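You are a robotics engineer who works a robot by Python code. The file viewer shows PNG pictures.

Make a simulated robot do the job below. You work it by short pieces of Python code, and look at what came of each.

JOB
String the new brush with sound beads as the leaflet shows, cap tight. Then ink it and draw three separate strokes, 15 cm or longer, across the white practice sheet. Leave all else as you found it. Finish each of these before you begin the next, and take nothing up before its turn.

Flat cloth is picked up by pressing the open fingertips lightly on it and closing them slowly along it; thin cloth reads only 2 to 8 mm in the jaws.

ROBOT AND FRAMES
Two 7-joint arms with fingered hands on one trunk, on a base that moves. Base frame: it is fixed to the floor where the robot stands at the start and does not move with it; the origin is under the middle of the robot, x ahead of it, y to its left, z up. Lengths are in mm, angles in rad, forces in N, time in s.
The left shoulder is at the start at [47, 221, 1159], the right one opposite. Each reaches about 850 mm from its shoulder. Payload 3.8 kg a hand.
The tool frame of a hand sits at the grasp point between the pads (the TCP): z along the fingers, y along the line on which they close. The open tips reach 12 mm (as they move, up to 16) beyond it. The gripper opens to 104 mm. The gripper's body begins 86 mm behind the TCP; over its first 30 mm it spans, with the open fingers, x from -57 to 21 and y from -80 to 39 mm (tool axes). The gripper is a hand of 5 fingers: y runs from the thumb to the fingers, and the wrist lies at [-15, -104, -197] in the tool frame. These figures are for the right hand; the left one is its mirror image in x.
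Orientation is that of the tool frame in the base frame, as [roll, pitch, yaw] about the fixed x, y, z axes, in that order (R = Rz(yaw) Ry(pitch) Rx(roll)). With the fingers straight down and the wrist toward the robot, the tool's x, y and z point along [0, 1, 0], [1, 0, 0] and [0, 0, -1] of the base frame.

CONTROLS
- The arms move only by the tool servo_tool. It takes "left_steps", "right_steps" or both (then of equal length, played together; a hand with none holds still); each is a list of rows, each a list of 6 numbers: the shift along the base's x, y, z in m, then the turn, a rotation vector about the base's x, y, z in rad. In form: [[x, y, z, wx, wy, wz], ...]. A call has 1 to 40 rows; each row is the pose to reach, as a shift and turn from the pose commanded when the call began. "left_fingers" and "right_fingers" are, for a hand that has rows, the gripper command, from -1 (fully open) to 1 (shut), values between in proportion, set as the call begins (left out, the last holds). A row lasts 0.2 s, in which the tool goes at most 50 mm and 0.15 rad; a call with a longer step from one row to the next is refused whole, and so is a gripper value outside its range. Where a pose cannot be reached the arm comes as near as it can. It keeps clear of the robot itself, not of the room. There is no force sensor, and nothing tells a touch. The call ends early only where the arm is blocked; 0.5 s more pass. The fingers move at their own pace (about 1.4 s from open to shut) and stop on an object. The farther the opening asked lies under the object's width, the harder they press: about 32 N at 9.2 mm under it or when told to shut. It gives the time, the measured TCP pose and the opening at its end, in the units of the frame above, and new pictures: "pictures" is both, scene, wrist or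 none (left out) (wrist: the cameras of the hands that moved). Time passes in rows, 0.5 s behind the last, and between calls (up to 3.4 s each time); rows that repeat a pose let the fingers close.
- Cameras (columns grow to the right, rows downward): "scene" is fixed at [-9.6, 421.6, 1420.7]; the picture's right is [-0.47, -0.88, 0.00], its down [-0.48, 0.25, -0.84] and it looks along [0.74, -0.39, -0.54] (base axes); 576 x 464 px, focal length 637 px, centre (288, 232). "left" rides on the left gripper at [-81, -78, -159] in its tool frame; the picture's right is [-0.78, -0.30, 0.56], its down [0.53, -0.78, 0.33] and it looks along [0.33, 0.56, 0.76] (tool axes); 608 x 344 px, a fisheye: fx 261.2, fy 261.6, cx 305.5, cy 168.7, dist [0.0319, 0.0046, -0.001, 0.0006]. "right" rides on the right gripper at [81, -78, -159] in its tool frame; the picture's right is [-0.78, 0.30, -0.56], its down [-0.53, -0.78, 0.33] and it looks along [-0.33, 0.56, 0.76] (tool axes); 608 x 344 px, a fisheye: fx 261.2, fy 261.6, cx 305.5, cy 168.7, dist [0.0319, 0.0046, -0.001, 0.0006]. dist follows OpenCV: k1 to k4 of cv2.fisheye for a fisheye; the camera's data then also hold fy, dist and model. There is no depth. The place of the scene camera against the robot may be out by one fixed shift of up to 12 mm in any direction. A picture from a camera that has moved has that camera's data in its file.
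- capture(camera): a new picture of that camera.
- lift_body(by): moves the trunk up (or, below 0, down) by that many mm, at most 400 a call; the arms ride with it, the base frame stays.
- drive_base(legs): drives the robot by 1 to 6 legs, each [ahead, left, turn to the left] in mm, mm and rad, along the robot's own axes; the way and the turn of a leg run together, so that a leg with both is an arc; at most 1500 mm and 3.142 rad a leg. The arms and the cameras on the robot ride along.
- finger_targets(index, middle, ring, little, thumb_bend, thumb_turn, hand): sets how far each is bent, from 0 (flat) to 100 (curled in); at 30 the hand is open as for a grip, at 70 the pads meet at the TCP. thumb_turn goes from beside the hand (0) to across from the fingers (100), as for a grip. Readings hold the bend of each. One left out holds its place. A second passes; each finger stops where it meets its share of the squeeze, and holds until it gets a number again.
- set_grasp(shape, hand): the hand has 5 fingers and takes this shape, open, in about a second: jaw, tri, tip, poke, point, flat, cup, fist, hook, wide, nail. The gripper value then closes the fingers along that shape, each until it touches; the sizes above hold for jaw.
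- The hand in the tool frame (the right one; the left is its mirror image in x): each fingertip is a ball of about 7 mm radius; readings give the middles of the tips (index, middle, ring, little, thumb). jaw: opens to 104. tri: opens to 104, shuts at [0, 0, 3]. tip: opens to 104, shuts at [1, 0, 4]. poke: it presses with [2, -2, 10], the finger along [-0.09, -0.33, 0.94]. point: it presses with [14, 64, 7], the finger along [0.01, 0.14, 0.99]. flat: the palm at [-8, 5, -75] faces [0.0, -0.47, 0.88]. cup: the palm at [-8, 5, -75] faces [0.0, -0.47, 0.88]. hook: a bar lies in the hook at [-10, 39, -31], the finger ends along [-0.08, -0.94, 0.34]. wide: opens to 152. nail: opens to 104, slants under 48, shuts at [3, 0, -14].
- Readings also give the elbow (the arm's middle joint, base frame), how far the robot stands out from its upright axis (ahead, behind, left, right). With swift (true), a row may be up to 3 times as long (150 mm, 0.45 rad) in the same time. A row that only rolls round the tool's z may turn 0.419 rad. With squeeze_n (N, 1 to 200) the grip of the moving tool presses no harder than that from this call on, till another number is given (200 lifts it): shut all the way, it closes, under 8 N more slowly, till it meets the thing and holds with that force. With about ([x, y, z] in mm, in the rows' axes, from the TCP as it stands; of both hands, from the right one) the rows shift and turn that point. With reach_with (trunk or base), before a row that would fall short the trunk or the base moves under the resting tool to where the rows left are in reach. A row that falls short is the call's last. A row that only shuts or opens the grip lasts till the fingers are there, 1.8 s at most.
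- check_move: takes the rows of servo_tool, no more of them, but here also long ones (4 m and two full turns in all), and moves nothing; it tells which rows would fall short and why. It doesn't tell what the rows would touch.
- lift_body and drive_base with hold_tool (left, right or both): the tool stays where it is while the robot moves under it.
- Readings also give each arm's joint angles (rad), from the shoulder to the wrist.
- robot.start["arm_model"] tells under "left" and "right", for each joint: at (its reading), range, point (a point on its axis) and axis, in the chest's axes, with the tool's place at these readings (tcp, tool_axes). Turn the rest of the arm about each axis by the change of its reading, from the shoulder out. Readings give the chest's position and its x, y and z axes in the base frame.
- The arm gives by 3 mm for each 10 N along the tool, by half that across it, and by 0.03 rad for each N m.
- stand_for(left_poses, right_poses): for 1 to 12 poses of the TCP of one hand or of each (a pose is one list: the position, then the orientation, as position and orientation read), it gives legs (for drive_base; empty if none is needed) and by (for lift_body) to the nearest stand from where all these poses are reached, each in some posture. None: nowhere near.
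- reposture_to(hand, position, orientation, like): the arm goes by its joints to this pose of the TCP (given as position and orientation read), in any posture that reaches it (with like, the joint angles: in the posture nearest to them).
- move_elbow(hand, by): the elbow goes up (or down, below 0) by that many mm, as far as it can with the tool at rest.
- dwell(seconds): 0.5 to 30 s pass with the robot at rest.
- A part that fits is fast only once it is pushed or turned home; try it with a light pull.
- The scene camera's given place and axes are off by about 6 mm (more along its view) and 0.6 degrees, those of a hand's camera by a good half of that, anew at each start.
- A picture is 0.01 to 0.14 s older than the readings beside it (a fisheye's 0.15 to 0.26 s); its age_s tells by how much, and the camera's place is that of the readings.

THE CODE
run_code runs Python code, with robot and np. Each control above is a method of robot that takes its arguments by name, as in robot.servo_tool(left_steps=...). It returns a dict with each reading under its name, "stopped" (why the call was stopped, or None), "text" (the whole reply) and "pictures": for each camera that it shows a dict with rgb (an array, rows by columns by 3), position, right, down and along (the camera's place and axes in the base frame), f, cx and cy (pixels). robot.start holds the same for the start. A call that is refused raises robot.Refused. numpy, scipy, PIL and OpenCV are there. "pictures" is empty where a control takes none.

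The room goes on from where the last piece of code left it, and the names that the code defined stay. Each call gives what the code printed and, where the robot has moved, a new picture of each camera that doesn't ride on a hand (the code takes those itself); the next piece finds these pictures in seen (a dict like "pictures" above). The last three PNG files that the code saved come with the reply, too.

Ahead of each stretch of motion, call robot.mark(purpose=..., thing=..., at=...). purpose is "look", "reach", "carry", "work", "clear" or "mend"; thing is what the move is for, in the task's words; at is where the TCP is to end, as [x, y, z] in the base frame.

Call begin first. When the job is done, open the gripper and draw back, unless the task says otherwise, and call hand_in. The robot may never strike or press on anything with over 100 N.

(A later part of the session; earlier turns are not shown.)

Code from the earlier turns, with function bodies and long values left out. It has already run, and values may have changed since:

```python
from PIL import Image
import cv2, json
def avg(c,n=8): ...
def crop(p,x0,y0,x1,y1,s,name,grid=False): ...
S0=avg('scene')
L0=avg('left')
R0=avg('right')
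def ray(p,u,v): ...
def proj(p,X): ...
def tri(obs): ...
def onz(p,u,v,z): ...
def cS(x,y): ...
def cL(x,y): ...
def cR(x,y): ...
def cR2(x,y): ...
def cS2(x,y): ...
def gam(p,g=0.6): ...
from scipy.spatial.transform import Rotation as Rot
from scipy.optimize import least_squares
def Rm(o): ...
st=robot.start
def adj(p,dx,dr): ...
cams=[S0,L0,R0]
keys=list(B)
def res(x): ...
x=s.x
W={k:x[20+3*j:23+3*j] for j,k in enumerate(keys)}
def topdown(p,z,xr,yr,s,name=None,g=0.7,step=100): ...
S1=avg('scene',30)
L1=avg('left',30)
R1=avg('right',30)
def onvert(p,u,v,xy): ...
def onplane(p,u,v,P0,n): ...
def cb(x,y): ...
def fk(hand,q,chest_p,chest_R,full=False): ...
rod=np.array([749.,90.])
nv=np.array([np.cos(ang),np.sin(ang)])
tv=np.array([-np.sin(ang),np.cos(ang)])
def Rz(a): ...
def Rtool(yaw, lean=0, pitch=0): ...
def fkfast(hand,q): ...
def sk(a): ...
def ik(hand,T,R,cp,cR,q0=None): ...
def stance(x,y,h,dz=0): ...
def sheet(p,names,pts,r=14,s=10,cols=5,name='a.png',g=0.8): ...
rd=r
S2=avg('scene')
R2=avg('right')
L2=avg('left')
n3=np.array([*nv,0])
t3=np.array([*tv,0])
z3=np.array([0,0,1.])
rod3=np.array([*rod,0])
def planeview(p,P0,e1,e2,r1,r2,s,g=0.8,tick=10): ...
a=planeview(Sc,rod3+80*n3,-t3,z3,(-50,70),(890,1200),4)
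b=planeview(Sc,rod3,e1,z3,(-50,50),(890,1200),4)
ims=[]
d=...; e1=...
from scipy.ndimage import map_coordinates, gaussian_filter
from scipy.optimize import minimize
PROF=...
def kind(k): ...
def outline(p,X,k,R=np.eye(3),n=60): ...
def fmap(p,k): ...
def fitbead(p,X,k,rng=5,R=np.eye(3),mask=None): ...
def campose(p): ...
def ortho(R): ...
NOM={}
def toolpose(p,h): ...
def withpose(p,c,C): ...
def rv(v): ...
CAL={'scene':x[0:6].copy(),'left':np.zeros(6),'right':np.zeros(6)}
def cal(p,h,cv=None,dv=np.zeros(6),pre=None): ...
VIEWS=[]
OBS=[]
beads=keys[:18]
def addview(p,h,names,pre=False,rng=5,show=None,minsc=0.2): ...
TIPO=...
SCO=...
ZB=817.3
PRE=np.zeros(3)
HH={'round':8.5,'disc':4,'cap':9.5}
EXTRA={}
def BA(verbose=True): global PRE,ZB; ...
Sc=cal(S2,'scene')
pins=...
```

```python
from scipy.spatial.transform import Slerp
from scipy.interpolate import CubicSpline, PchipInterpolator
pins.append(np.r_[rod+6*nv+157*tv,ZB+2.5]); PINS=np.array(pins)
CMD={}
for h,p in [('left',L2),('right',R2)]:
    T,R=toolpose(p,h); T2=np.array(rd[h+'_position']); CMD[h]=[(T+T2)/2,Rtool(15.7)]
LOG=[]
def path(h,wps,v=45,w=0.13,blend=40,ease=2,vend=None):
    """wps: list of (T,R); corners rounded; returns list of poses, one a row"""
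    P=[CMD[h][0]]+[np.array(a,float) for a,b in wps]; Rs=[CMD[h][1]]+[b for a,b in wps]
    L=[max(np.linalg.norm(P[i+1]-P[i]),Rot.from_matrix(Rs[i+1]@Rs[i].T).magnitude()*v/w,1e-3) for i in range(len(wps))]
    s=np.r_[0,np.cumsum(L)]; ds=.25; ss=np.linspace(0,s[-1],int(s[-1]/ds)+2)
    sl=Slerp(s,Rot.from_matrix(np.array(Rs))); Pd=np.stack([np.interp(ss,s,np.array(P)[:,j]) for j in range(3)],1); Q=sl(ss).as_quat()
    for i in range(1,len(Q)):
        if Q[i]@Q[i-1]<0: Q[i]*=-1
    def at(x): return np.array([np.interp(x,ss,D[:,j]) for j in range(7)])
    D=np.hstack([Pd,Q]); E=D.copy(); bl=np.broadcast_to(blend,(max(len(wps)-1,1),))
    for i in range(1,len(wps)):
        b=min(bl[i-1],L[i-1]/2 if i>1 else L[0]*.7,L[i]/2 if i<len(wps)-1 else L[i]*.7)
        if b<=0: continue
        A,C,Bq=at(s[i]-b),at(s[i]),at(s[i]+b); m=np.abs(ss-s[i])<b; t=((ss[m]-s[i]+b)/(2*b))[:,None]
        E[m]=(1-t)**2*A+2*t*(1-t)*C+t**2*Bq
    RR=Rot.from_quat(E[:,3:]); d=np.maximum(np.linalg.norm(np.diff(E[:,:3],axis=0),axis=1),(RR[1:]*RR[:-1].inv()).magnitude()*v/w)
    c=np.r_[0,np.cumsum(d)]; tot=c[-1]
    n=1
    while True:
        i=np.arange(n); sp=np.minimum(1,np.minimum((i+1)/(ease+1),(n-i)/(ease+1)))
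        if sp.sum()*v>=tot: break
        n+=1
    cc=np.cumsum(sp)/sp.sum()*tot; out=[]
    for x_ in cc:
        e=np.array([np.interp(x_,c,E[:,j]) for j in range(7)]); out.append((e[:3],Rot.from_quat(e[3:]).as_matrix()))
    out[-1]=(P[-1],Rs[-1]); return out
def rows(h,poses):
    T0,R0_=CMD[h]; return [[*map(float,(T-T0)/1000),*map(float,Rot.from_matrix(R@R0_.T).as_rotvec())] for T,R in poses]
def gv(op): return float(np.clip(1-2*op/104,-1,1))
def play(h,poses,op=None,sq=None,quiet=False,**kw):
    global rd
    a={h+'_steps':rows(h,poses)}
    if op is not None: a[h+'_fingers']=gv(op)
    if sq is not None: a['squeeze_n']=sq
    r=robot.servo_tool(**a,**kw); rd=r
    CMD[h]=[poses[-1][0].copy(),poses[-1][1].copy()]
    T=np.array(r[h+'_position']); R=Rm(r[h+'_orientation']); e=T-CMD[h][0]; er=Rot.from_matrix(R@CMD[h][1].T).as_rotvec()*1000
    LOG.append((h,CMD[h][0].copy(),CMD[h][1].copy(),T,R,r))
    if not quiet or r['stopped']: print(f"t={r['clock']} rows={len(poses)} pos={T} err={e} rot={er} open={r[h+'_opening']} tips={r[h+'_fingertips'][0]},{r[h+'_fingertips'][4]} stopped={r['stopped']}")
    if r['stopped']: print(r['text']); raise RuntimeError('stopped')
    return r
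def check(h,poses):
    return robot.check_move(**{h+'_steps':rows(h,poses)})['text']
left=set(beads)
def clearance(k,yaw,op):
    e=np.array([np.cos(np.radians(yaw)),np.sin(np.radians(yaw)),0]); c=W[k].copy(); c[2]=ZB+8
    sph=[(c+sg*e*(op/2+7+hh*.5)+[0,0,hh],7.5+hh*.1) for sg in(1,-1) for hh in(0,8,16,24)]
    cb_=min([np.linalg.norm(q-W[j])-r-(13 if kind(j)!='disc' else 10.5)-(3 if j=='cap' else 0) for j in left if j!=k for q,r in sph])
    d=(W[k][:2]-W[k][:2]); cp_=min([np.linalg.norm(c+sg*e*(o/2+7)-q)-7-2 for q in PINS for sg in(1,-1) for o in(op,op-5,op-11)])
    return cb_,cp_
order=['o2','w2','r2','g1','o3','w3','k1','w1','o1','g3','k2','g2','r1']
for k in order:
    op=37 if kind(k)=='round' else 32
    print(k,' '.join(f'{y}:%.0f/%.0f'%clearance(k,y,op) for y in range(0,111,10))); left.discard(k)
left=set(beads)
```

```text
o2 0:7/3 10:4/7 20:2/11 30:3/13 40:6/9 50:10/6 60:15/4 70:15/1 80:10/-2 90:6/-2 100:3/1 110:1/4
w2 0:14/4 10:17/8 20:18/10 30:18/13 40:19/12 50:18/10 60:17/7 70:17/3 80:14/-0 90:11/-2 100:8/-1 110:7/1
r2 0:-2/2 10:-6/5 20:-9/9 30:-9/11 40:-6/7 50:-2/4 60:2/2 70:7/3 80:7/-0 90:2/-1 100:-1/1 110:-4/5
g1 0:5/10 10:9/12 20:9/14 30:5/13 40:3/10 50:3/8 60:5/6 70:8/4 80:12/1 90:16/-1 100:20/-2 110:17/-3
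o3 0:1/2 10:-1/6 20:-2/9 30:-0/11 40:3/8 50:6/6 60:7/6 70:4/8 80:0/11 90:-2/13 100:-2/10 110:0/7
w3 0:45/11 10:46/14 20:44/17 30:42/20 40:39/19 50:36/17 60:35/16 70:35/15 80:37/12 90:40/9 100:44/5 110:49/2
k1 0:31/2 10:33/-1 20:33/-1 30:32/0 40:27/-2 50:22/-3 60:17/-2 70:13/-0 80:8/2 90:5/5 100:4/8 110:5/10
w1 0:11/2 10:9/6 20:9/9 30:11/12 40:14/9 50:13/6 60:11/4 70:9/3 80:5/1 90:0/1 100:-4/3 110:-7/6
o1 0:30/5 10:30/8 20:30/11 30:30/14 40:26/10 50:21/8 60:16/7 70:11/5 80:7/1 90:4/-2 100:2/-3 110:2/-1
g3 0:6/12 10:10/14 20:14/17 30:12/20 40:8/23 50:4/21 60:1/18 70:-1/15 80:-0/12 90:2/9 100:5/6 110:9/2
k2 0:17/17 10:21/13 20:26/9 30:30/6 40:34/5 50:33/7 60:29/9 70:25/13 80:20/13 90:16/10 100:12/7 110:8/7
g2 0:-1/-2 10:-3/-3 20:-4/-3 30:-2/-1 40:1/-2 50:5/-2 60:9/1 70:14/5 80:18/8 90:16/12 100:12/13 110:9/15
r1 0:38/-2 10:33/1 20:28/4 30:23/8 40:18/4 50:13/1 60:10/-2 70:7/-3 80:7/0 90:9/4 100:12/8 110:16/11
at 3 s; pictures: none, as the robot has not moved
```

```python
T=W['o2'].copy(); T[2]=868
ps=path('right',[(T+[0,0,45],Rtool(50)),(T,Rtool(50))])
print(check('right',ps))
robot.mark(purpose='reach',thing='first amber bead',at=[*map(float,T[:2]),833.])
r=play('right',ps,op=38); print(r['text'])
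R3=avg('right',4); S3=avg('scene',4)
print(toolpose(R3,'right')[0]-CMD['right'][0])
crop(gam(R3,.8),140,20,460,330,4,'a.png',True); crop(gam(S3,.6),110,200,290,400,6,'b.png',True)
```

```text
every row is in reach
right fingertips at the last pose, as now bent (base frame): [[643.0, 261.0, 865.0], [611.0, 208.0, 914.0], [621.0, 194.0, 921.0], [628.0, 184.0, 924.0], [568.0, 170.0, 866.0]]
t=5.2 rows=8 pos=[605.2 213.8 866.2] err=[ 0.43 -2.58 -1.8 ] rot=[ 0.07  2.56 -0.46] open=37.3 tips=[-0.1, 25.8, 3.7],[-0.1, -26.3, 3.1] stopped=None
clock: 5.2
left_position: [463.4, 529.6, 1048.8]
left_orientation: [-3.141, -0.001, 1.843]
left_opening: 103.7
left_shape: jaw
left_bend: [30.0, 30.0, 30.0, 30.0, 30.0, 97.0]
left_fingertips: [[-6.3, 57.6, 3.3], [11.5, 58.9, 4.3], [28.6, 60.0, -0.3], [42.7, 57.4, -18.9], [0.0, -58.2, 2.2]]
left_joint angles: [0.466, 0.885, 0.321, 2.094, 0.967, -1.829, 0.223]
left_elbow: [140.8, 501.5, 1001.3]
right_position: [605.2, 213.8, 866.2]
right_orientation: [-3.14, -0.002, 2.443]
right_opening: 37.3
right_shape: tip
right_bend: [55.0, 93.0, 95.0, 96.0, 55.0, 100.0]
right_fingertips: [[-0.1, 25.8, 3.7], [-9.0, -3.9, -47.3], [-24.8, -7.5, -55.0], [-35.8, -8.3, -62.2], [-0.1, -26.3, 3.1]]
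right_joint angles: [0.794, 0.229, -0.831, 1.772, 0.468, -1.412, 0.347]
right_elbow: [439.0, -162.1, 947.0]
right joints allow a turn about the tool's z of: [1.396, -2.094]
trunk travel left (down, up): [-236.0, 220.0]
robot x, y, heading: [137.5, 32.1, 0.275]
stands out: [558.0, 372.0, 527.0, 334.0]
chest position: [141.8, 33.0, 1164.5]
chest axes: [[0.9553, 0.2667, -0.1275], [-0.269, 0.9632, -0.0002], [0.1228, 0.0345, 0.9918]]
[ 0.25 -1.55 -0.17]
at 5 s; pictures: scene, a.png, b.png
```

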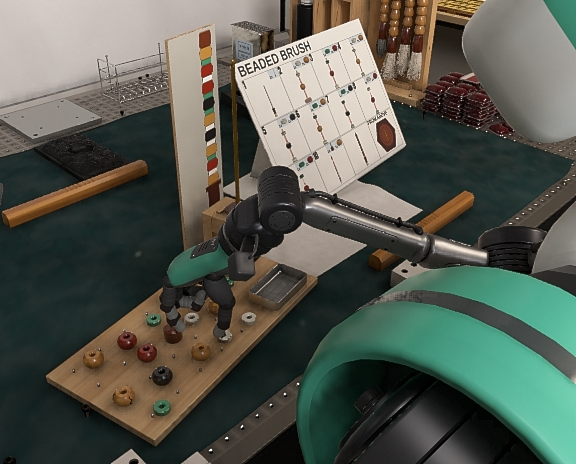

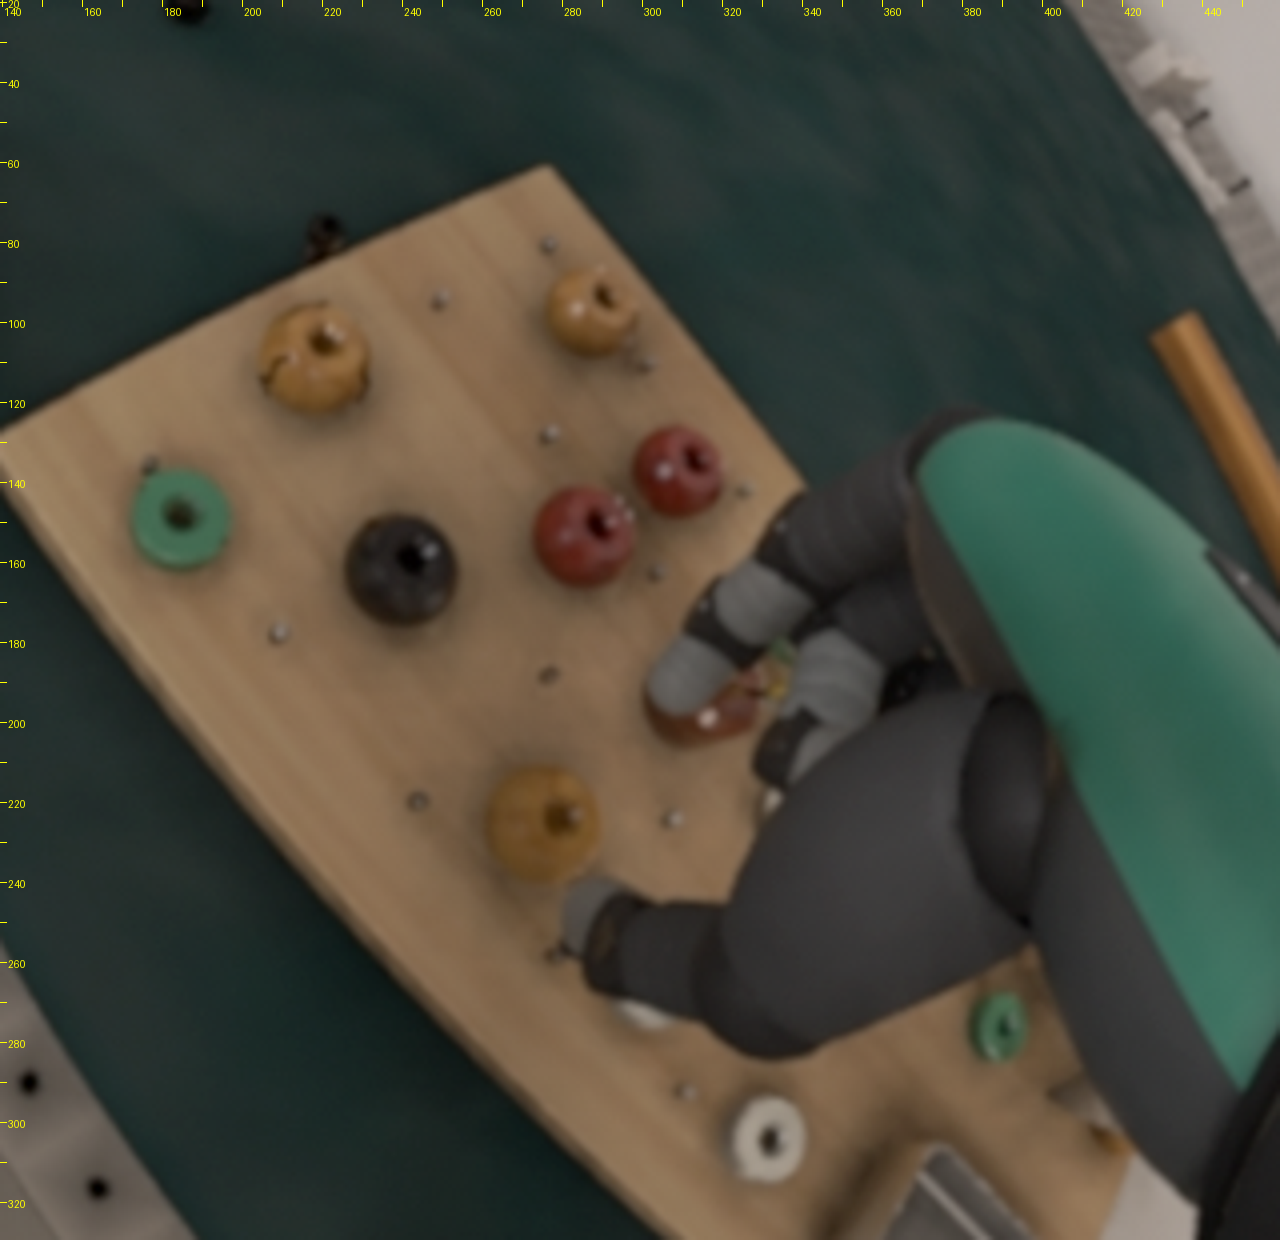

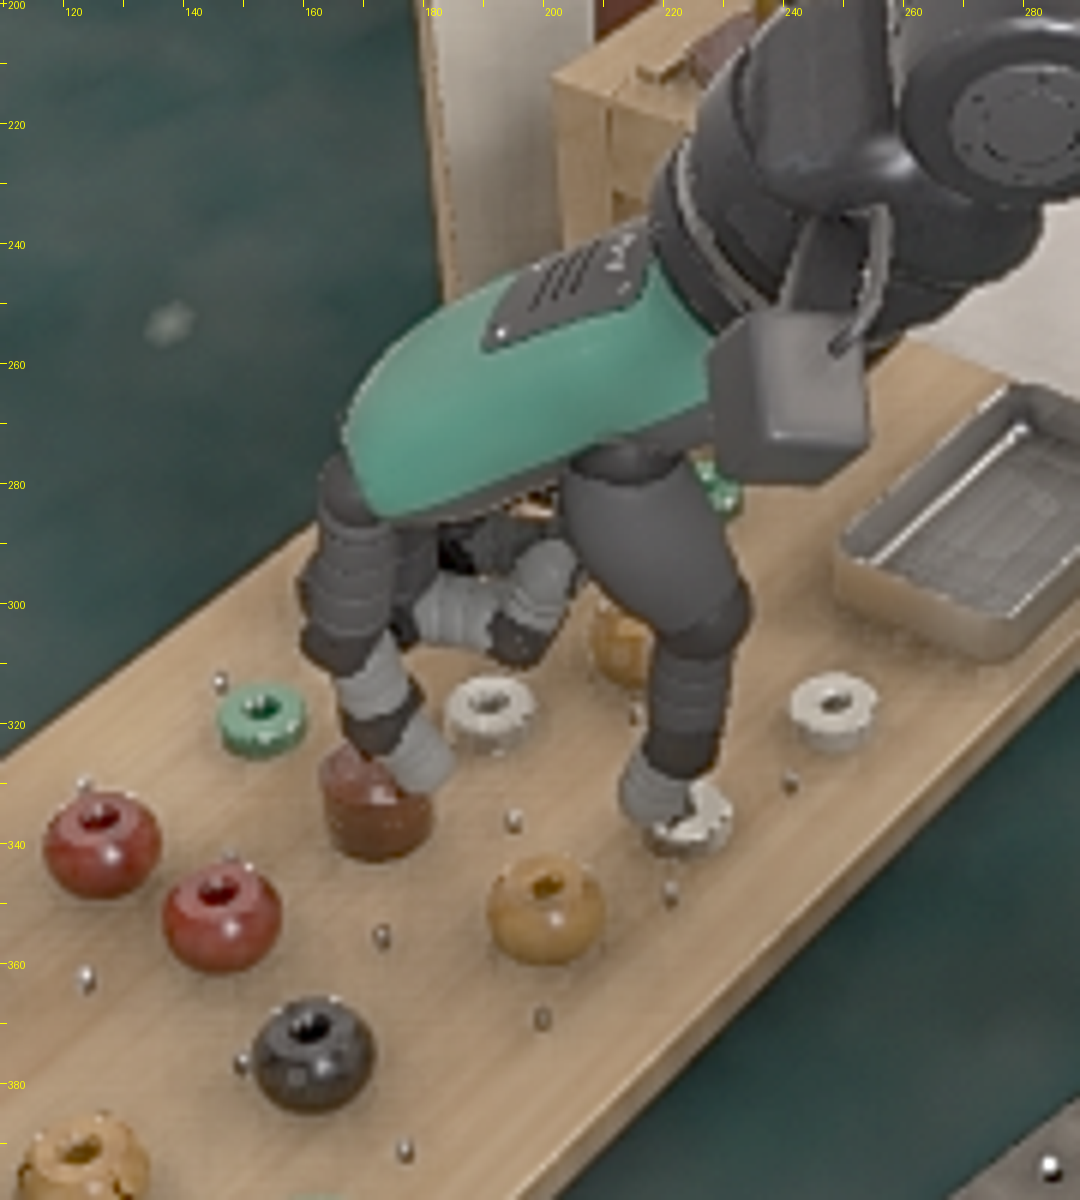

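```python
vi=addview(R3,'right',['o1','oX','o2','r1','r2','k1','g1','w3','g4'],show='a.png')
TIPO+= [('right',[0,26,3.4],309.5,190),('right',[0,-26,3.4],288.8,248.3)]
SCO+=[(vi,[0,26,3.4],180.2,326.5),(vi,[0,-26,3.4],218.2,332.2)]
q=withpose(R0,NOM['right'][0]+CAL['right'][:3],rv(CAL['right'][3:])@NOM['right'][1]); print(proj(q,[[0,26,3.4],[0,-26,3.4]]))
BA()
def truepose(vi):
    V=VIEWS[vi]; T,R=toolpose(V['p'],V['h']); return T+V['dv'][:3],rv(V['dv'][3:])@R
T,R=truepose(vi); print('true-cmd',T-CMD['right'][0],Rot.from_matrix(R@CMD['right'][1].T).as_rotvec()*1000,'bead in tool',R.T@(W['o2']-T))
q=withpose(R0,NOM['right'][0]+CAL['right'][:3],rv(CAL['right'][3:])@NOM['right'][1]); print(proj(q,[[0,26,3.4],[0,-26,3.4]]))
Sc=cal(S2,'scene'); print(proj(Sc,np.array([[0,26,3.4],[0,-26,3.4]])@R.T+T))
```

```text
5 o1[-0.8 -0. ] oX[-0.4  0.5] o2[-0.5  0.5] r1[-0.3 -0.1] r2[-0.8  0.2] k1[-0.5  0.6] g1[-0.8  0.2] w3[0.2 0.5] g4[-0.1  0.2]
[[310.04 190.19]
 [288.96 250.28]]
cost 47.84854073512647 rms [0.16 0.2  0.23 0.28 0.24 0.13] 
CAL {'scene': array([ 2.85, -4.61,  4.19, -7.11,  4.57, -6.97]), 'left': array([ 0.43, -3.62, -1.34, -0.15,  3.77, -5.25]), 'right': array([0.62, 0.7 , 0.46, 0.71, 1.73, 1.26])} PRE [-0.68  0.32 -0.11] ZB 817.6192197664964
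dv [[-0.22 -0.09  0.22  0.05  0.04 -0.08]
 [ 0.11  0.15  0.26  0.7  -0.   -0.43]
 [-0.07 -0.48 -0.53 -0.99  0.5   0.75]
 [-0.11  0.21  0.05  0.39 -0.1   0.57]
 [ 0.26  0.24 -0.06  0.44  0.   -0.79]]
true-cmd [ 0.51 -1.31 -0.23] [2.24 3.42 2.38] bead in tool [ 1.15  0.2  41.65]
[[309.89 189.87]
 [288.82 249.88]]
[[180.23 326.29]
 [218.13 331.85]]
at 5 s; pictures: a.png
```

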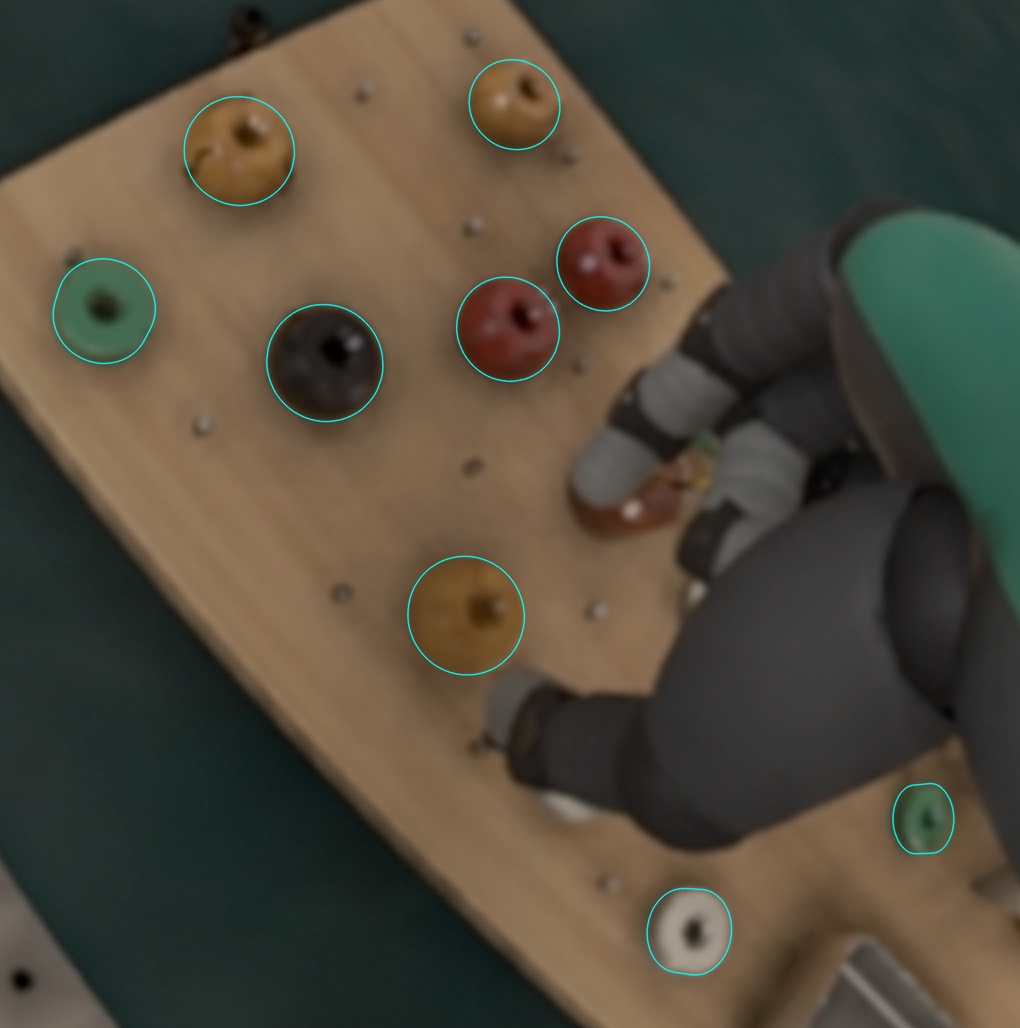

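```python
off=T-CMD['right'][0]
G=W['o2']+[0,0,3.4]-off
play('right',path('right',[(G,Rtool(50))],v=18,ease=1))
r=play('right',[tuple(CMD['right'])],op=0,sq=8); print(r['right_bend'])
R4=avg('right',4); S4=avg('scene',4)
def zoom(p,X,rad,s,g=.7):
    u,v=proj(p,X); w=int(2*rad*s)
    return np.ascontiguousarray(cv2.warpAffine(gam(p,g)['rgb'],np.float32([[s,0,w/2-u*s],[0,s,w/2-v*s]]),(w,w),flags=cv2.INTER_CUBIC)),(lambda Y:(proj(p,Y)-[u,v])*s+w/2)
def two(pr,ps_,X,name='a.png',h='right',marks=[],outl=None):
    ims=[]
    for q,rad,s in [(cal(pr,h),45,7),(cal(ps_,'scene'),31.5,10)]:
        im,f=zoom(q,X,rad,s)
        for Y in marks: cv2.drawMarker(im,tuple(np.round(f(Y)).astype(int).tolist()),(0,255,255),0,9)
        if outl:
            o,_=outline(q,outl[0],outl[1]); o=(o-proj(q,X))*s+im.shape[0]/2; cv2.polylines(im,[np.int32(o*16)],True,(0,255,255),1,cv2.LINE_AA,4)
        ims.append(im)
    Image.fromarray(np.hstack(ims)).save(name)
two(R4,S4,W['o2'],marks=[W['o2']+[0,0,8.5]],outl=(W['o2'],'o2'))
```

```text
t=6.3 rows=4 pos=[605.9 214.8 829. ] err=[ 2.03 -2.56 -0.75] rot=[ 1.35  4.09 -0.46] open=37.7 tips=[-0.1, 25.8, 3.7],[-0.1, -26.3, 3.1] stopped=None
t=7.9 rows=1 pos=[606.3 215.  829. ] err=[ 2.43 -2.36 -0.75] rot=[ 1.35  4.09 -0.46] open=22.9 tips=[-0.3, 16.3, 3.6],[-0.2, -19.6, 3.1] stopped=None
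[62.0, 96.0, 99.0, 100.0, 60.0, 100.0]
at 8 s; pictures: scene, a.png
```

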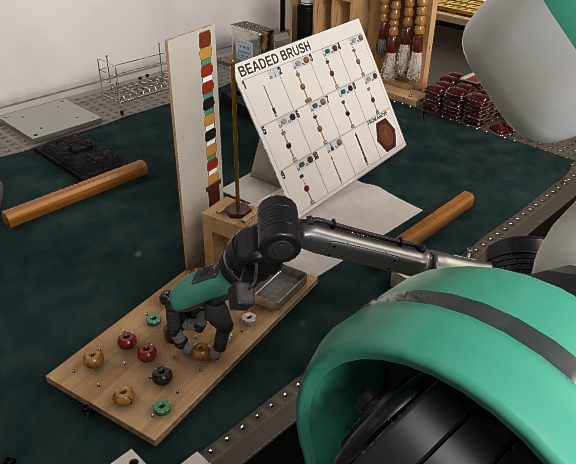

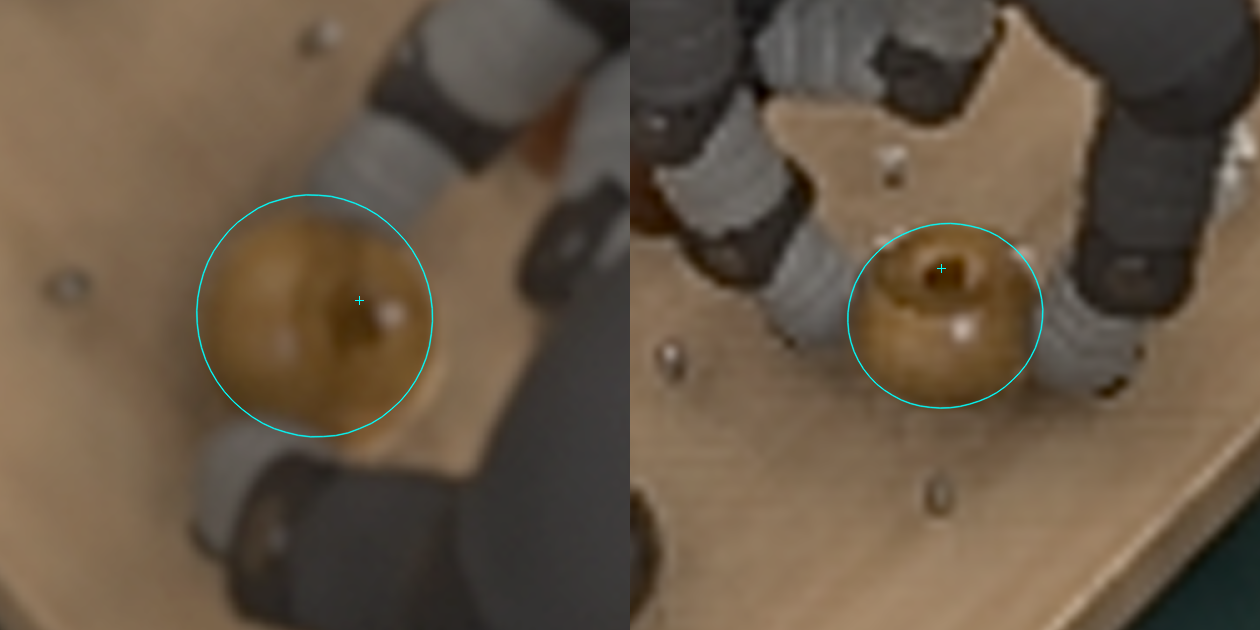

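```python
def rodpts(q,A,Bp,zs,half=5.,rgb=None):
    """centre of the brass rod across its image, at heights zs along the line A-Bp"""
    I=(q['rgb'] if rgb is None else rgb).astype(float)+4; F=np.log(I[...,0]/I[...,2]); out=[]
    for z in zs:
        X=A+(Bp-A)*(z-A[2])/(Bp[2]-A[2]); u=proj(q,X); tg=proj(q,X+(Bp-A)*.005)-u; tg/=np.linalg.norm(tg); nr=np.array([tg[1],-tg[0]])
        wpx=q['f']/np.linalg.norm(X-q['position']); ss=np.arange(-half*wpx-2,half*wpx+2,.1)
        pr=np.mean([map_coordinates(F,[u[1]+ss*nr[1]+j*tg[1],u[0]+ss*nr[0]+j*tg[0]],order=1,mode='nearest') for j in(-1,0,1)],0)
        pk=pr.max(); ip=pr.argmax(); l=pr[:5].mean(); r_=pr[-5:].mean()
        if pk-max(l,r_)<.4: continue
        a=np.where(pr>(pk+l)/2)[0][0]; b=np.where(pr>(pk+r_)/2)[0][-1]
        out.append((z,*(u+nr*(ss[a]+ss[b])/2),(ss[b]-ss[a])/wpx))
    return np.array(out)
A=np.array([748,91.5,941.]); Bp=np.array([748,91,1166.])
Sc=cal(S1,'scene'); V=VIEWS[3]; Rq=cal(V['p'],'right',None,V['dv'])
ps_=rodpts(Sc,A,Bp,np.arange(960,1160,8)); pr_=rodpts(Rq,A,Bp,np.arange(960,1158,8))
print(ps_[:,3].round(1),pr_[:,3].round(1))
def linedist(q,pts,A,Bp):
    d=Bp-A; d/=np.linalg.norm(d); out=[]
    for z,u,v,w in pts:
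        r_=ray(q,u,v); n_=np.cross(r_,d); out.append((A-q['position'])@n_/np.linalg.norm(n_))
    return np.array(out)
def f(x):
    a=np.r_[x[:2],941.]; b=np.r_[x[2:],1166.]; return np.r_[linedist(Sc,ps_,a,b),linedist(Rq,pr_,a,b)]
s=least_squares(f,[748,91,748,91],loss='soft_l1',f_scale=.3); print(s.x,s.fun.round(1))
RODB=np.r_[s.x[:2],941.]; RODT=onvert(Sc,*cb(388,222),s.x[2:]); print(RODT); RODT[:2]=s.x[2:]
T,R=truepose(5)
im=planeview(cal(S3,'scene'),T,-R[:,1],-R[:,2],(-80,180),(-20,280),4,g=.55); Image.fromarray(im).save('a.png')
Sq=cal(S3,'scene'); Rq=cal(R3,'right',None,VIEWS[5]['dv'])
def sp(x,y): return (Sq,110+x/6-.5,200+y/6-.5)
def rp(x,y): return (Rq,140+x/4-.5,20+y/4-.5)
for k,o in {'iDIP':[sp(380,722),rp(722,635)],'iPIP':[sp(345,632),rp(790,560)],'iMCP':[sp(362,480),rp(950,465)],'tIP':[sp(684,748),rp(628,945)],'tMCP':[sp(698,610),rp(770,985)],'mDIP':[sp(520,635),rp(785,750)],'tbase':[sp(625,450),rp(1010,790)]}.items():
    X,e=tri(o); print(k,R.T@(X-T),e)
```

```text
[ 3.7  4.3  4.1  4.1  5.5  6.1  5.4  5.5  7.   7.1  7.5  7.2  7.4  7.9  7.3  7.6  8.2 10.   9.6  7.   7.4  6.6  4.9  4.4  3.9] [3.7 3.7 4.2 4.6 4.5 3.9 3.8 4.6 4.1 3.8 4.2 4.1 5.1 4.2 3.9 4.3 5.3 4.4 4.3 4.4 4.9 4.9]
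[746.76  92.5  744.96  92.46] [-0.1 -0.   0.1 -0.1  0.2  0.   0.1 -0.   0.1  0.3 -0.2 -0.4  0.9  0.4  0.1 -0.2 -0.6 -0.1 -0.   0.6 -1.  -0.5 -0.1  0.4  0.5  0.1  0.  -0.1 -0.1
  0.2 -0.2  0.2 -0.2  0.1 -0.3  0.2 -0.2  0.1 -0.2  0.3  0.   0.2  0.  -0.1 -0.1 -0.1  0.2]
[ 745.01   92.57 1166.3 ]
iDIP [-1.45 35.86 -4.33] [array([0.2, 0.2]), array([ 0.3, -0.3])]
iPIP [  4.54  38.47 -32.67] [array([0.5, 1. ]), array([ 1.7, -0.9])]
iMCP [ 12.04  27.74 -80.16] [array([0.2, 1.2]), array([ 2.5, -0.5])]
tIP [  1.39 -33.36 -12.55] [array([-0.8, -0.2]), array([-0.6,  1.6])]
tMCP [ -1.03 -39.15 -48.86] [array([0.5, 0.1]), array([ 0.4, -1.1])]
mDIP [ -3.57   2.55 -33.13] [array([0., 0.]), array([ 0., -0.])]
tbase [  17.13  -31.22 -101.71] [array([0.1, 0.5]), array([ 1.6, -0.3])]
at 8 s; pictures: a.png
```

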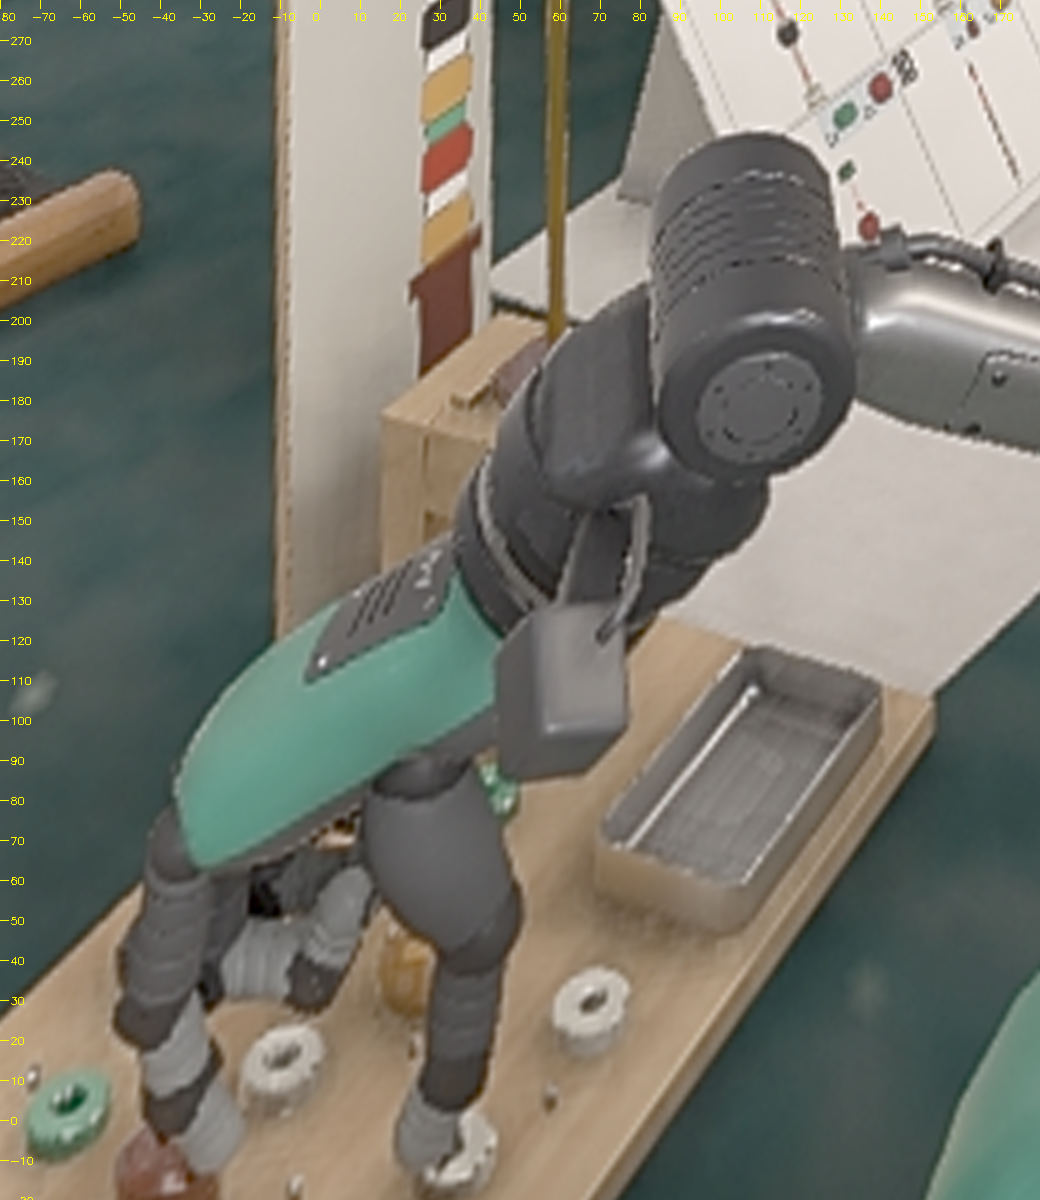

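```python
def toolcam(h,p): 
    return withpose(p,NOM[h][0]+CAL[h][:3],rv(CAL[h][3:])@NOM[h][1])
FLIP=np.diag([1,-1,-1.])
def inhand(p,k,h='right',z=3.4,Rb=FLIP,X0=None):
    q=toolcam(h,p); X=np.array([0,-1,z]) if X0 is None else np.array(X0,float)
    for it in range(2):
        uv,s=fitbead(q,X,k,4 if it==0 else 1,R=Rb); X=onplane(q,*uv,[0,0,z],np.array([0,0,1.]))
    return X,s
b,s=inhand(R4,'o2'); print(b,s)
RT=Rtool(50)
H=RODT+[0,0,10+8.5]-RT@b-off
T0=CMD['right'][0]
ps=path('right',[(T0+[0,0,70],RT),(np.r_[H[:2]+[-65,60],1215],RT),(np.r_[H[:2],1215],RT),(H,RT)],blend=[40,60,25])
print(np.array([p_[0] for p_ in ps]).round(0).tolist()); print(check('right',ps))
robot.mark(purpose='carry',thing='first amber bead onto the rod',at=[*map(float,H[:2]),1160.])
r=play('right',ps); print(r['right_joint angles'])
R5=avg('right',4); S5=avg('scene',4); print(inhand(R5,'o2'), toolpose(R5,'right')[0]-CMD['right'][0])
two(R5,S5,RODT+[0,0,10],marks=[RODT])
crop(gam(R5,.7),0,0,608,344,2.4,'b.png')
```

```text
[-0.5   0.13  3.4 ] 0.5733438129454517
[[604.0, 217.0, 844.0], [604.0, 217.0, 871.0], [608.0, 214.0, 912.0], [616.0, 207.0, 952.0], [626.0, 199.0, 991.0], [635.0, 191.0, 1031.0], [645.0, 183.0, 1070.0], [654.0, 175.0, 1110.0], [663.0, 167.0, 1149.0], [674.0, 158.0, 1188.0], [698.0, 137.0, 1213.0], [728.0, 109.0, 1215.0], [744.0, 94.0, 1202.0], [744.0, 94.0, 1188.0]]
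every row is in reach
right fingertips at the last pose, as now bent (base frame): [[756.0, 105.0, 1184.0], [751.0, 85.0, 1240.0], [760.0, 72.0, 1249.0], [769.0, 65.0, 1255.0], [733.0, 78.0, 1186.0]]
t=11.1 rows=14 pos=[ 744.4   94.3 1188.1] err=[ 0.41  0.3  -0.33] rot=[ 1.35  4.09 -0.46] open=22.6 tips=[0.8, 15.5, 4.1],[-0.2, -19.6, 3.1] stopped=None
[1.588, 0.319, -0.586, 1.276, 1.011, -1.765, 0.044]
(array([-0.46, -0.85,  3.4 ]), np.float64(0.5466199856052363)) [-0.73  0.32 -0.59]
at 11 s; pictures: scene, a.png, b.png
```

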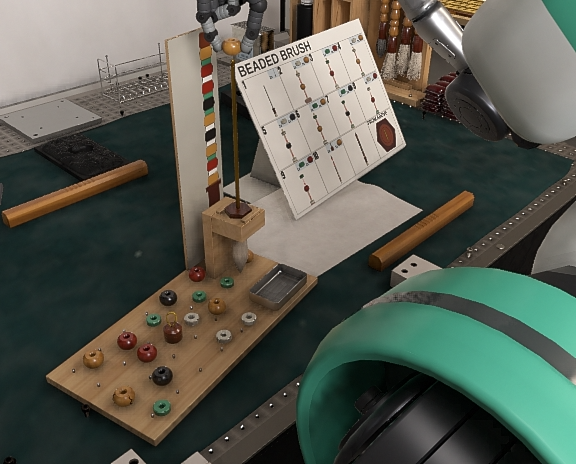

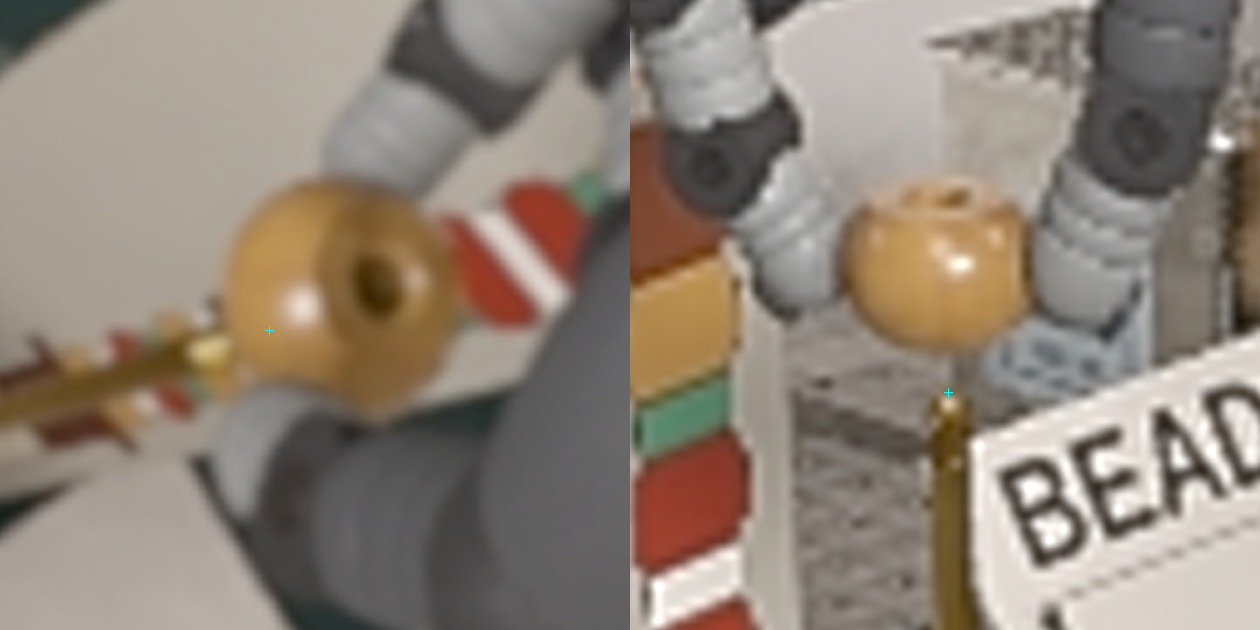

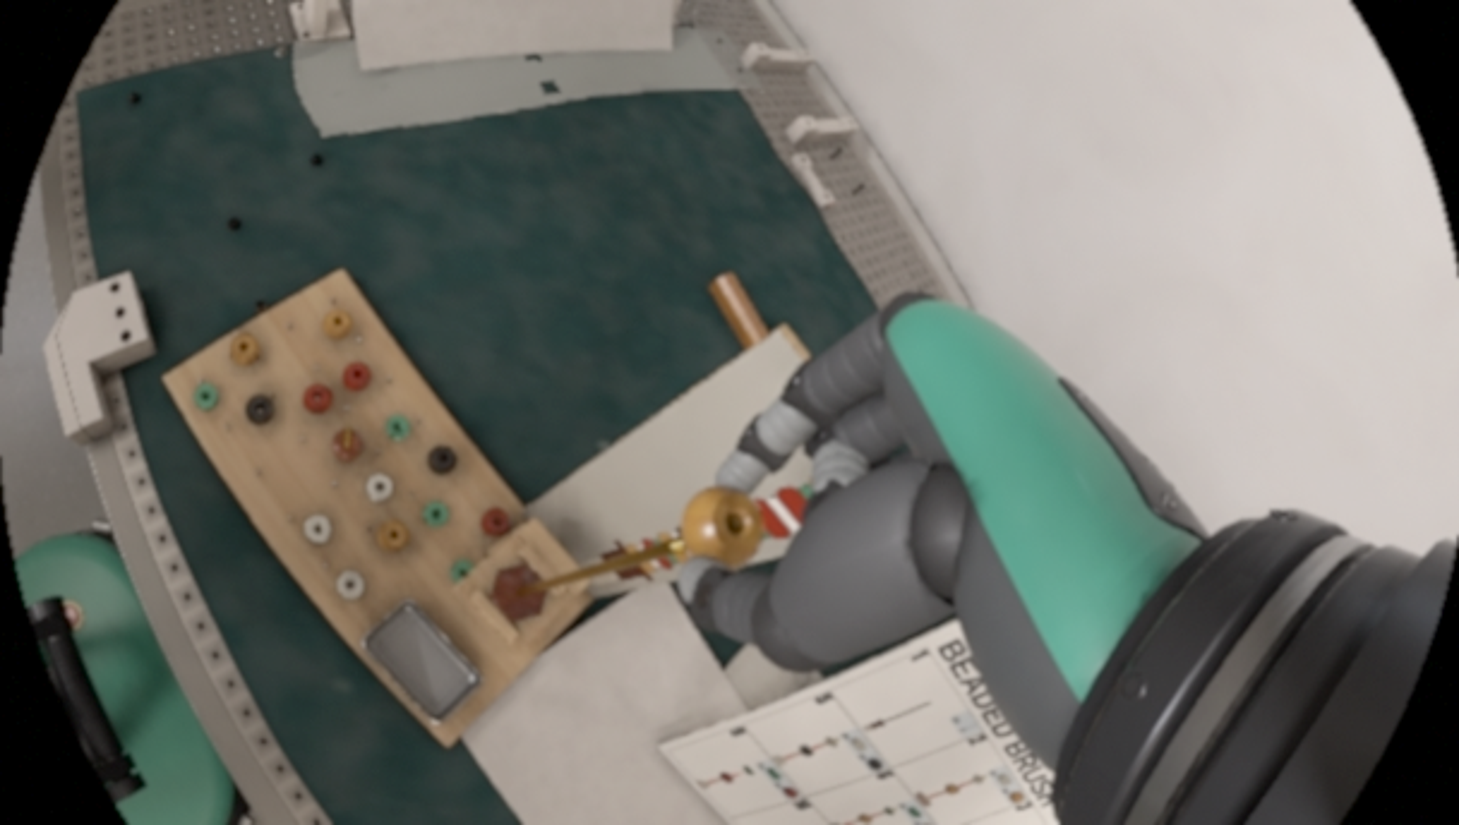

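```python
beads_all=list(beads); left.discard('o2')
vi=addview(R5,'right',[k for k in left if k not in('o4','g4')])
BA()
Rq=cal(R5,'right',None,VIEWS[vi]['dv']); Sq=cal(S5,'scene'); R2q=cal(R2,'right',None,VIEWS[3]['dv'])
T,R=truepose(vi); print('true-cmd',T-CMD['right'][0],Rot.from_matrix(R@CMD['right'][1].T).as_rotvec()*1000)
p5=rodpts(Rq,RODB,RODT,np.r_[975:1000:8,1120:1156:5]); print(p5[:,[0,3]].round(1).tolist())
Sc=cal(S1,'scene')
def f(x):
    a=np.r_[x[:2],941.]; b=np.r_[x[2:],1166.]; return np.r_[linedist(Sc,ps_,a,b),linedist(R2q,pr_,a,b),linedist(Rq,p5,a,b)]
s=least_squares(f,[748,91,748,91],loss='soft_l1',f_scale=.3); print('free',s.x,s.fun[-len(p5):].round(1))
s=least_squares(lambda x:f(np.r_[x,x]),[748,91],loss='soft_l1',f_scale=.3); print('vertical',s.x,s.fun.round(1))
X0=T+R@np.array([-.5,-.8,3.4])
u1,s1=fitbead(Rq,X0,'o2',3); u2,s2=fitbead(Sq,X0,'o2',3); Xb,e=tri([(Rq,*u1),(Sq,*u2)]); print('bead',Xb,e,R.T@(Xb-T))
ims=[]
for q in [Sc,R2q,Rq]:
    ims.append(planeview(q,np.r_[s.x,941.],-t3,n3,(-40,40),(-40,60),6,g=.6))
    cv2.drawMarker(ims[-1],(240,360),(0,255,255),0,15)
Image.fromarray(np.hstack(ims)).save('a.png')
```

```text
6 oX[0.2 1.7] k2[-0.5  1.6] r3[-1.1  1.2] r2[-0.2  1.6] w1[-0.7  1. ] w3[-0.4  1.1] w2[-0.5  0.9] k1[0.2 1.7] o1[-0.2  1.8] cap[-0.9  1. ] r1[-0.5  1.8] o3[-0.1  1.1] g3[-0.8  1. ] g1[0.1 1.5] g2[-0.5  1.5]
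cost 61.085229729481625 rms [0.18 0.21 0.21 0.26 0.26 0.13 0.2 ] 
CAL {'scene': array([ 5.19, -4.13,  2.17, -7.7 ,  4.58, -8.91]), 'left': array([-0.14, -3.19, -0.75,  0.48,  4.12, -3.87]), 'right': array([0.55, 0.61, 0.27, 0.51, 3.04, 1.69])} PRE [-0.65  0.45  0.08] ZB 818.43333011759
dv [[-0.11 -0.27  0.24  0.3   0.05  0.07]
 [ 0.01  0.35 -0.34  0.16  0.65 -0.34]
 [-0.44 -0.5  -1.35 -1.51  1.    0.47]
 [-0.06 -0.13  0.03  0.22 -0.06  0.4 ]
 [ 0.14 -0.   -0.19  0.29  0.05 -1.1 ]
 [ 0.42  0.62  2.07  2.1  -0.1   0.33]]
true-cmd [-0.31  0.95  1.49] [3.49 4.99 1.33]
[[983.0, 8.1], [991.0, 6.0], [999.0, 4.1], [1120.0, 8.9], [1125.0, 3.7], [1130.0, 4.1], [1135.0, 4.9], [1140.0, 6.9], [1145.0, 4.5], [1150.0, 7.1], [1155.0, 7.3]]
free [745.47  92.57 743.31  92.65] [-0.7  0.3  0.8 -1.4  0.5  0.8  1.2 -0.9  0.7  0.3 -1.3]
vertical [744.54  92.6 ] [ 0.1  0.2  0.3  0.1  0.3  0.2  0.2  0.1  0.1  0.3 -0.2 -0.4  0.9  0.3  0.  -0.3 -0.7 -0.2 -0.2  0.5 -1.2 -0.7 -0.4  0.1  0.2  0.1  0.1 -0.  -0.
  0.2 -0.1  0.2 -0.2  0.1 -0.4  0.1 -0.3 -0.  -0.4  0.1 -0.1  0.1 -0.2 -0.3 -0.4 -0.4 -0.1 -0.7  0.3  0.8 -1.4  0.6  0.9  1.3 -0.8  0.8  0.4 -1.2]
bead [ 746.17   93.41 1181.58] [array([-0.5,  1.4]), array([-0.8, -0.3])] [-2.94  0.43  8.31]
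at 11 s; pictures: a.png
```

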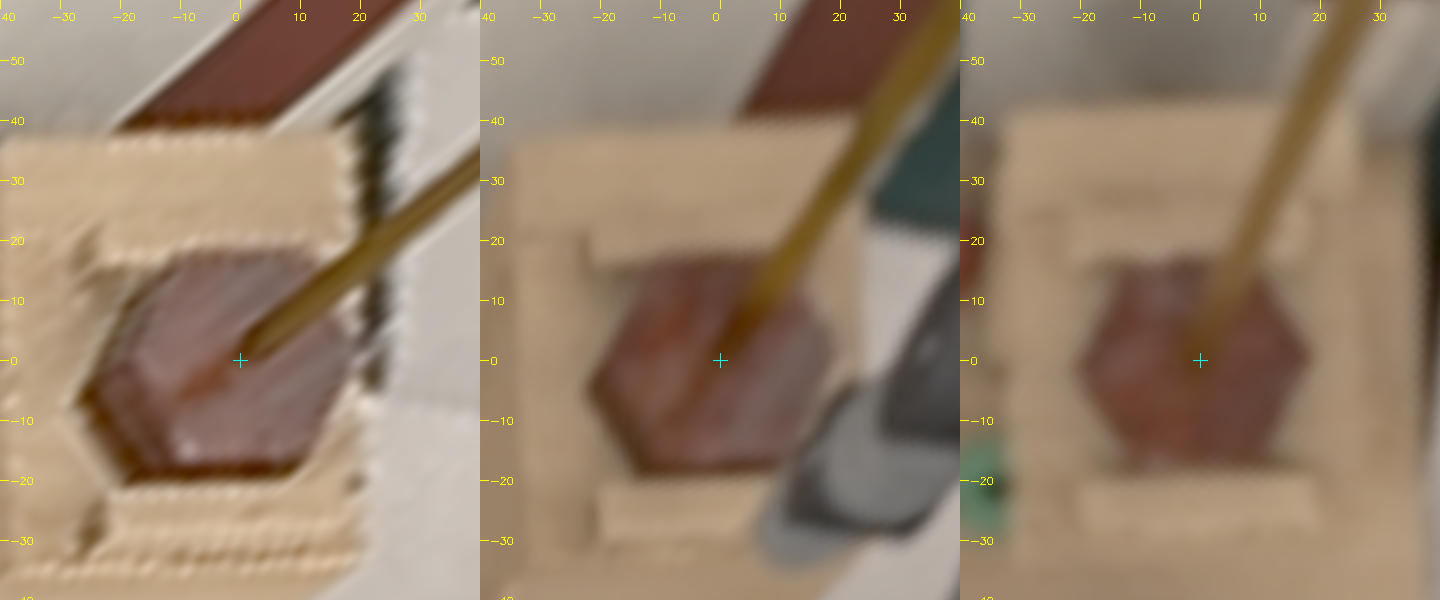

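```python
def ov(q,X,rad,s,outs=[],circ=[],marks=[],g=.7):
    im,f=zoom(q,X,rad,s,g); c=proj(q,X)
    for Y,k,*Rb in outs:
        o,_=outline(q,Y,k,*Rb); o=(o-c)*s+im.shape[0]/2; cv2.polylines(im,[np.int32(o*16)],True,(0,255,255),1,cv2.LINE_AA,4)
    for Y,r_ in circ:
        cv2.circle(im,tuple(np.int32(f(Y)*16).tolist()),int(16*s*r_*q['f']/((np.asarray(Y)-q['position'])@q['along'] if q.get('model') is None else np.linalg.norm(Y-q['position']))),(255,0,255),1,cv2.LINE_AA,4)
    for Y in marks: cv2.drawMarker(im,tuple(np.round(f(Y)).astype(int).tolist()),(255,255,0),0,9)
    return im
Xr=onplane(Rq,*u1,T+R@[0,0,3.4],R[:,2]); Xs=onvert(Sq,*u2,Xr[:2]); print(Xr,Xs,u1,u2)
tp=[(T+R@np.array([0,16,3.7]),7),(T+R@np.array([0,-19.6,3.1]),7)]
Image.fromarray(np.hstack([ov(Rq,Xr,40,9,[(Xr,'o2')],tp,[Xr+[0,0,8.5]]),ov(Sq,Xs,30,12,[(Xs,'o2')],tp,[Xs+[0,0,8.5]])])).save('a.png')
print(onvert(Sc,*cb(388,222),s.x))
for l in LOG: print(l[3]-l[1])
```

```text
[ 743.59   94.14 1186.51] [ 743.32   93.51 1181.94] [300.25 219.33] [231.18  46.33]
[ 744.46   92.42 1165.24]
[ 0.43 -2.58 -1.8 ]
[ 2.03 -2.56 -0.75]
[ 2.43 -2.36 -0.75]
[ 0.41  0.3  -0.33]
at 11 s; pictures: a.png
```

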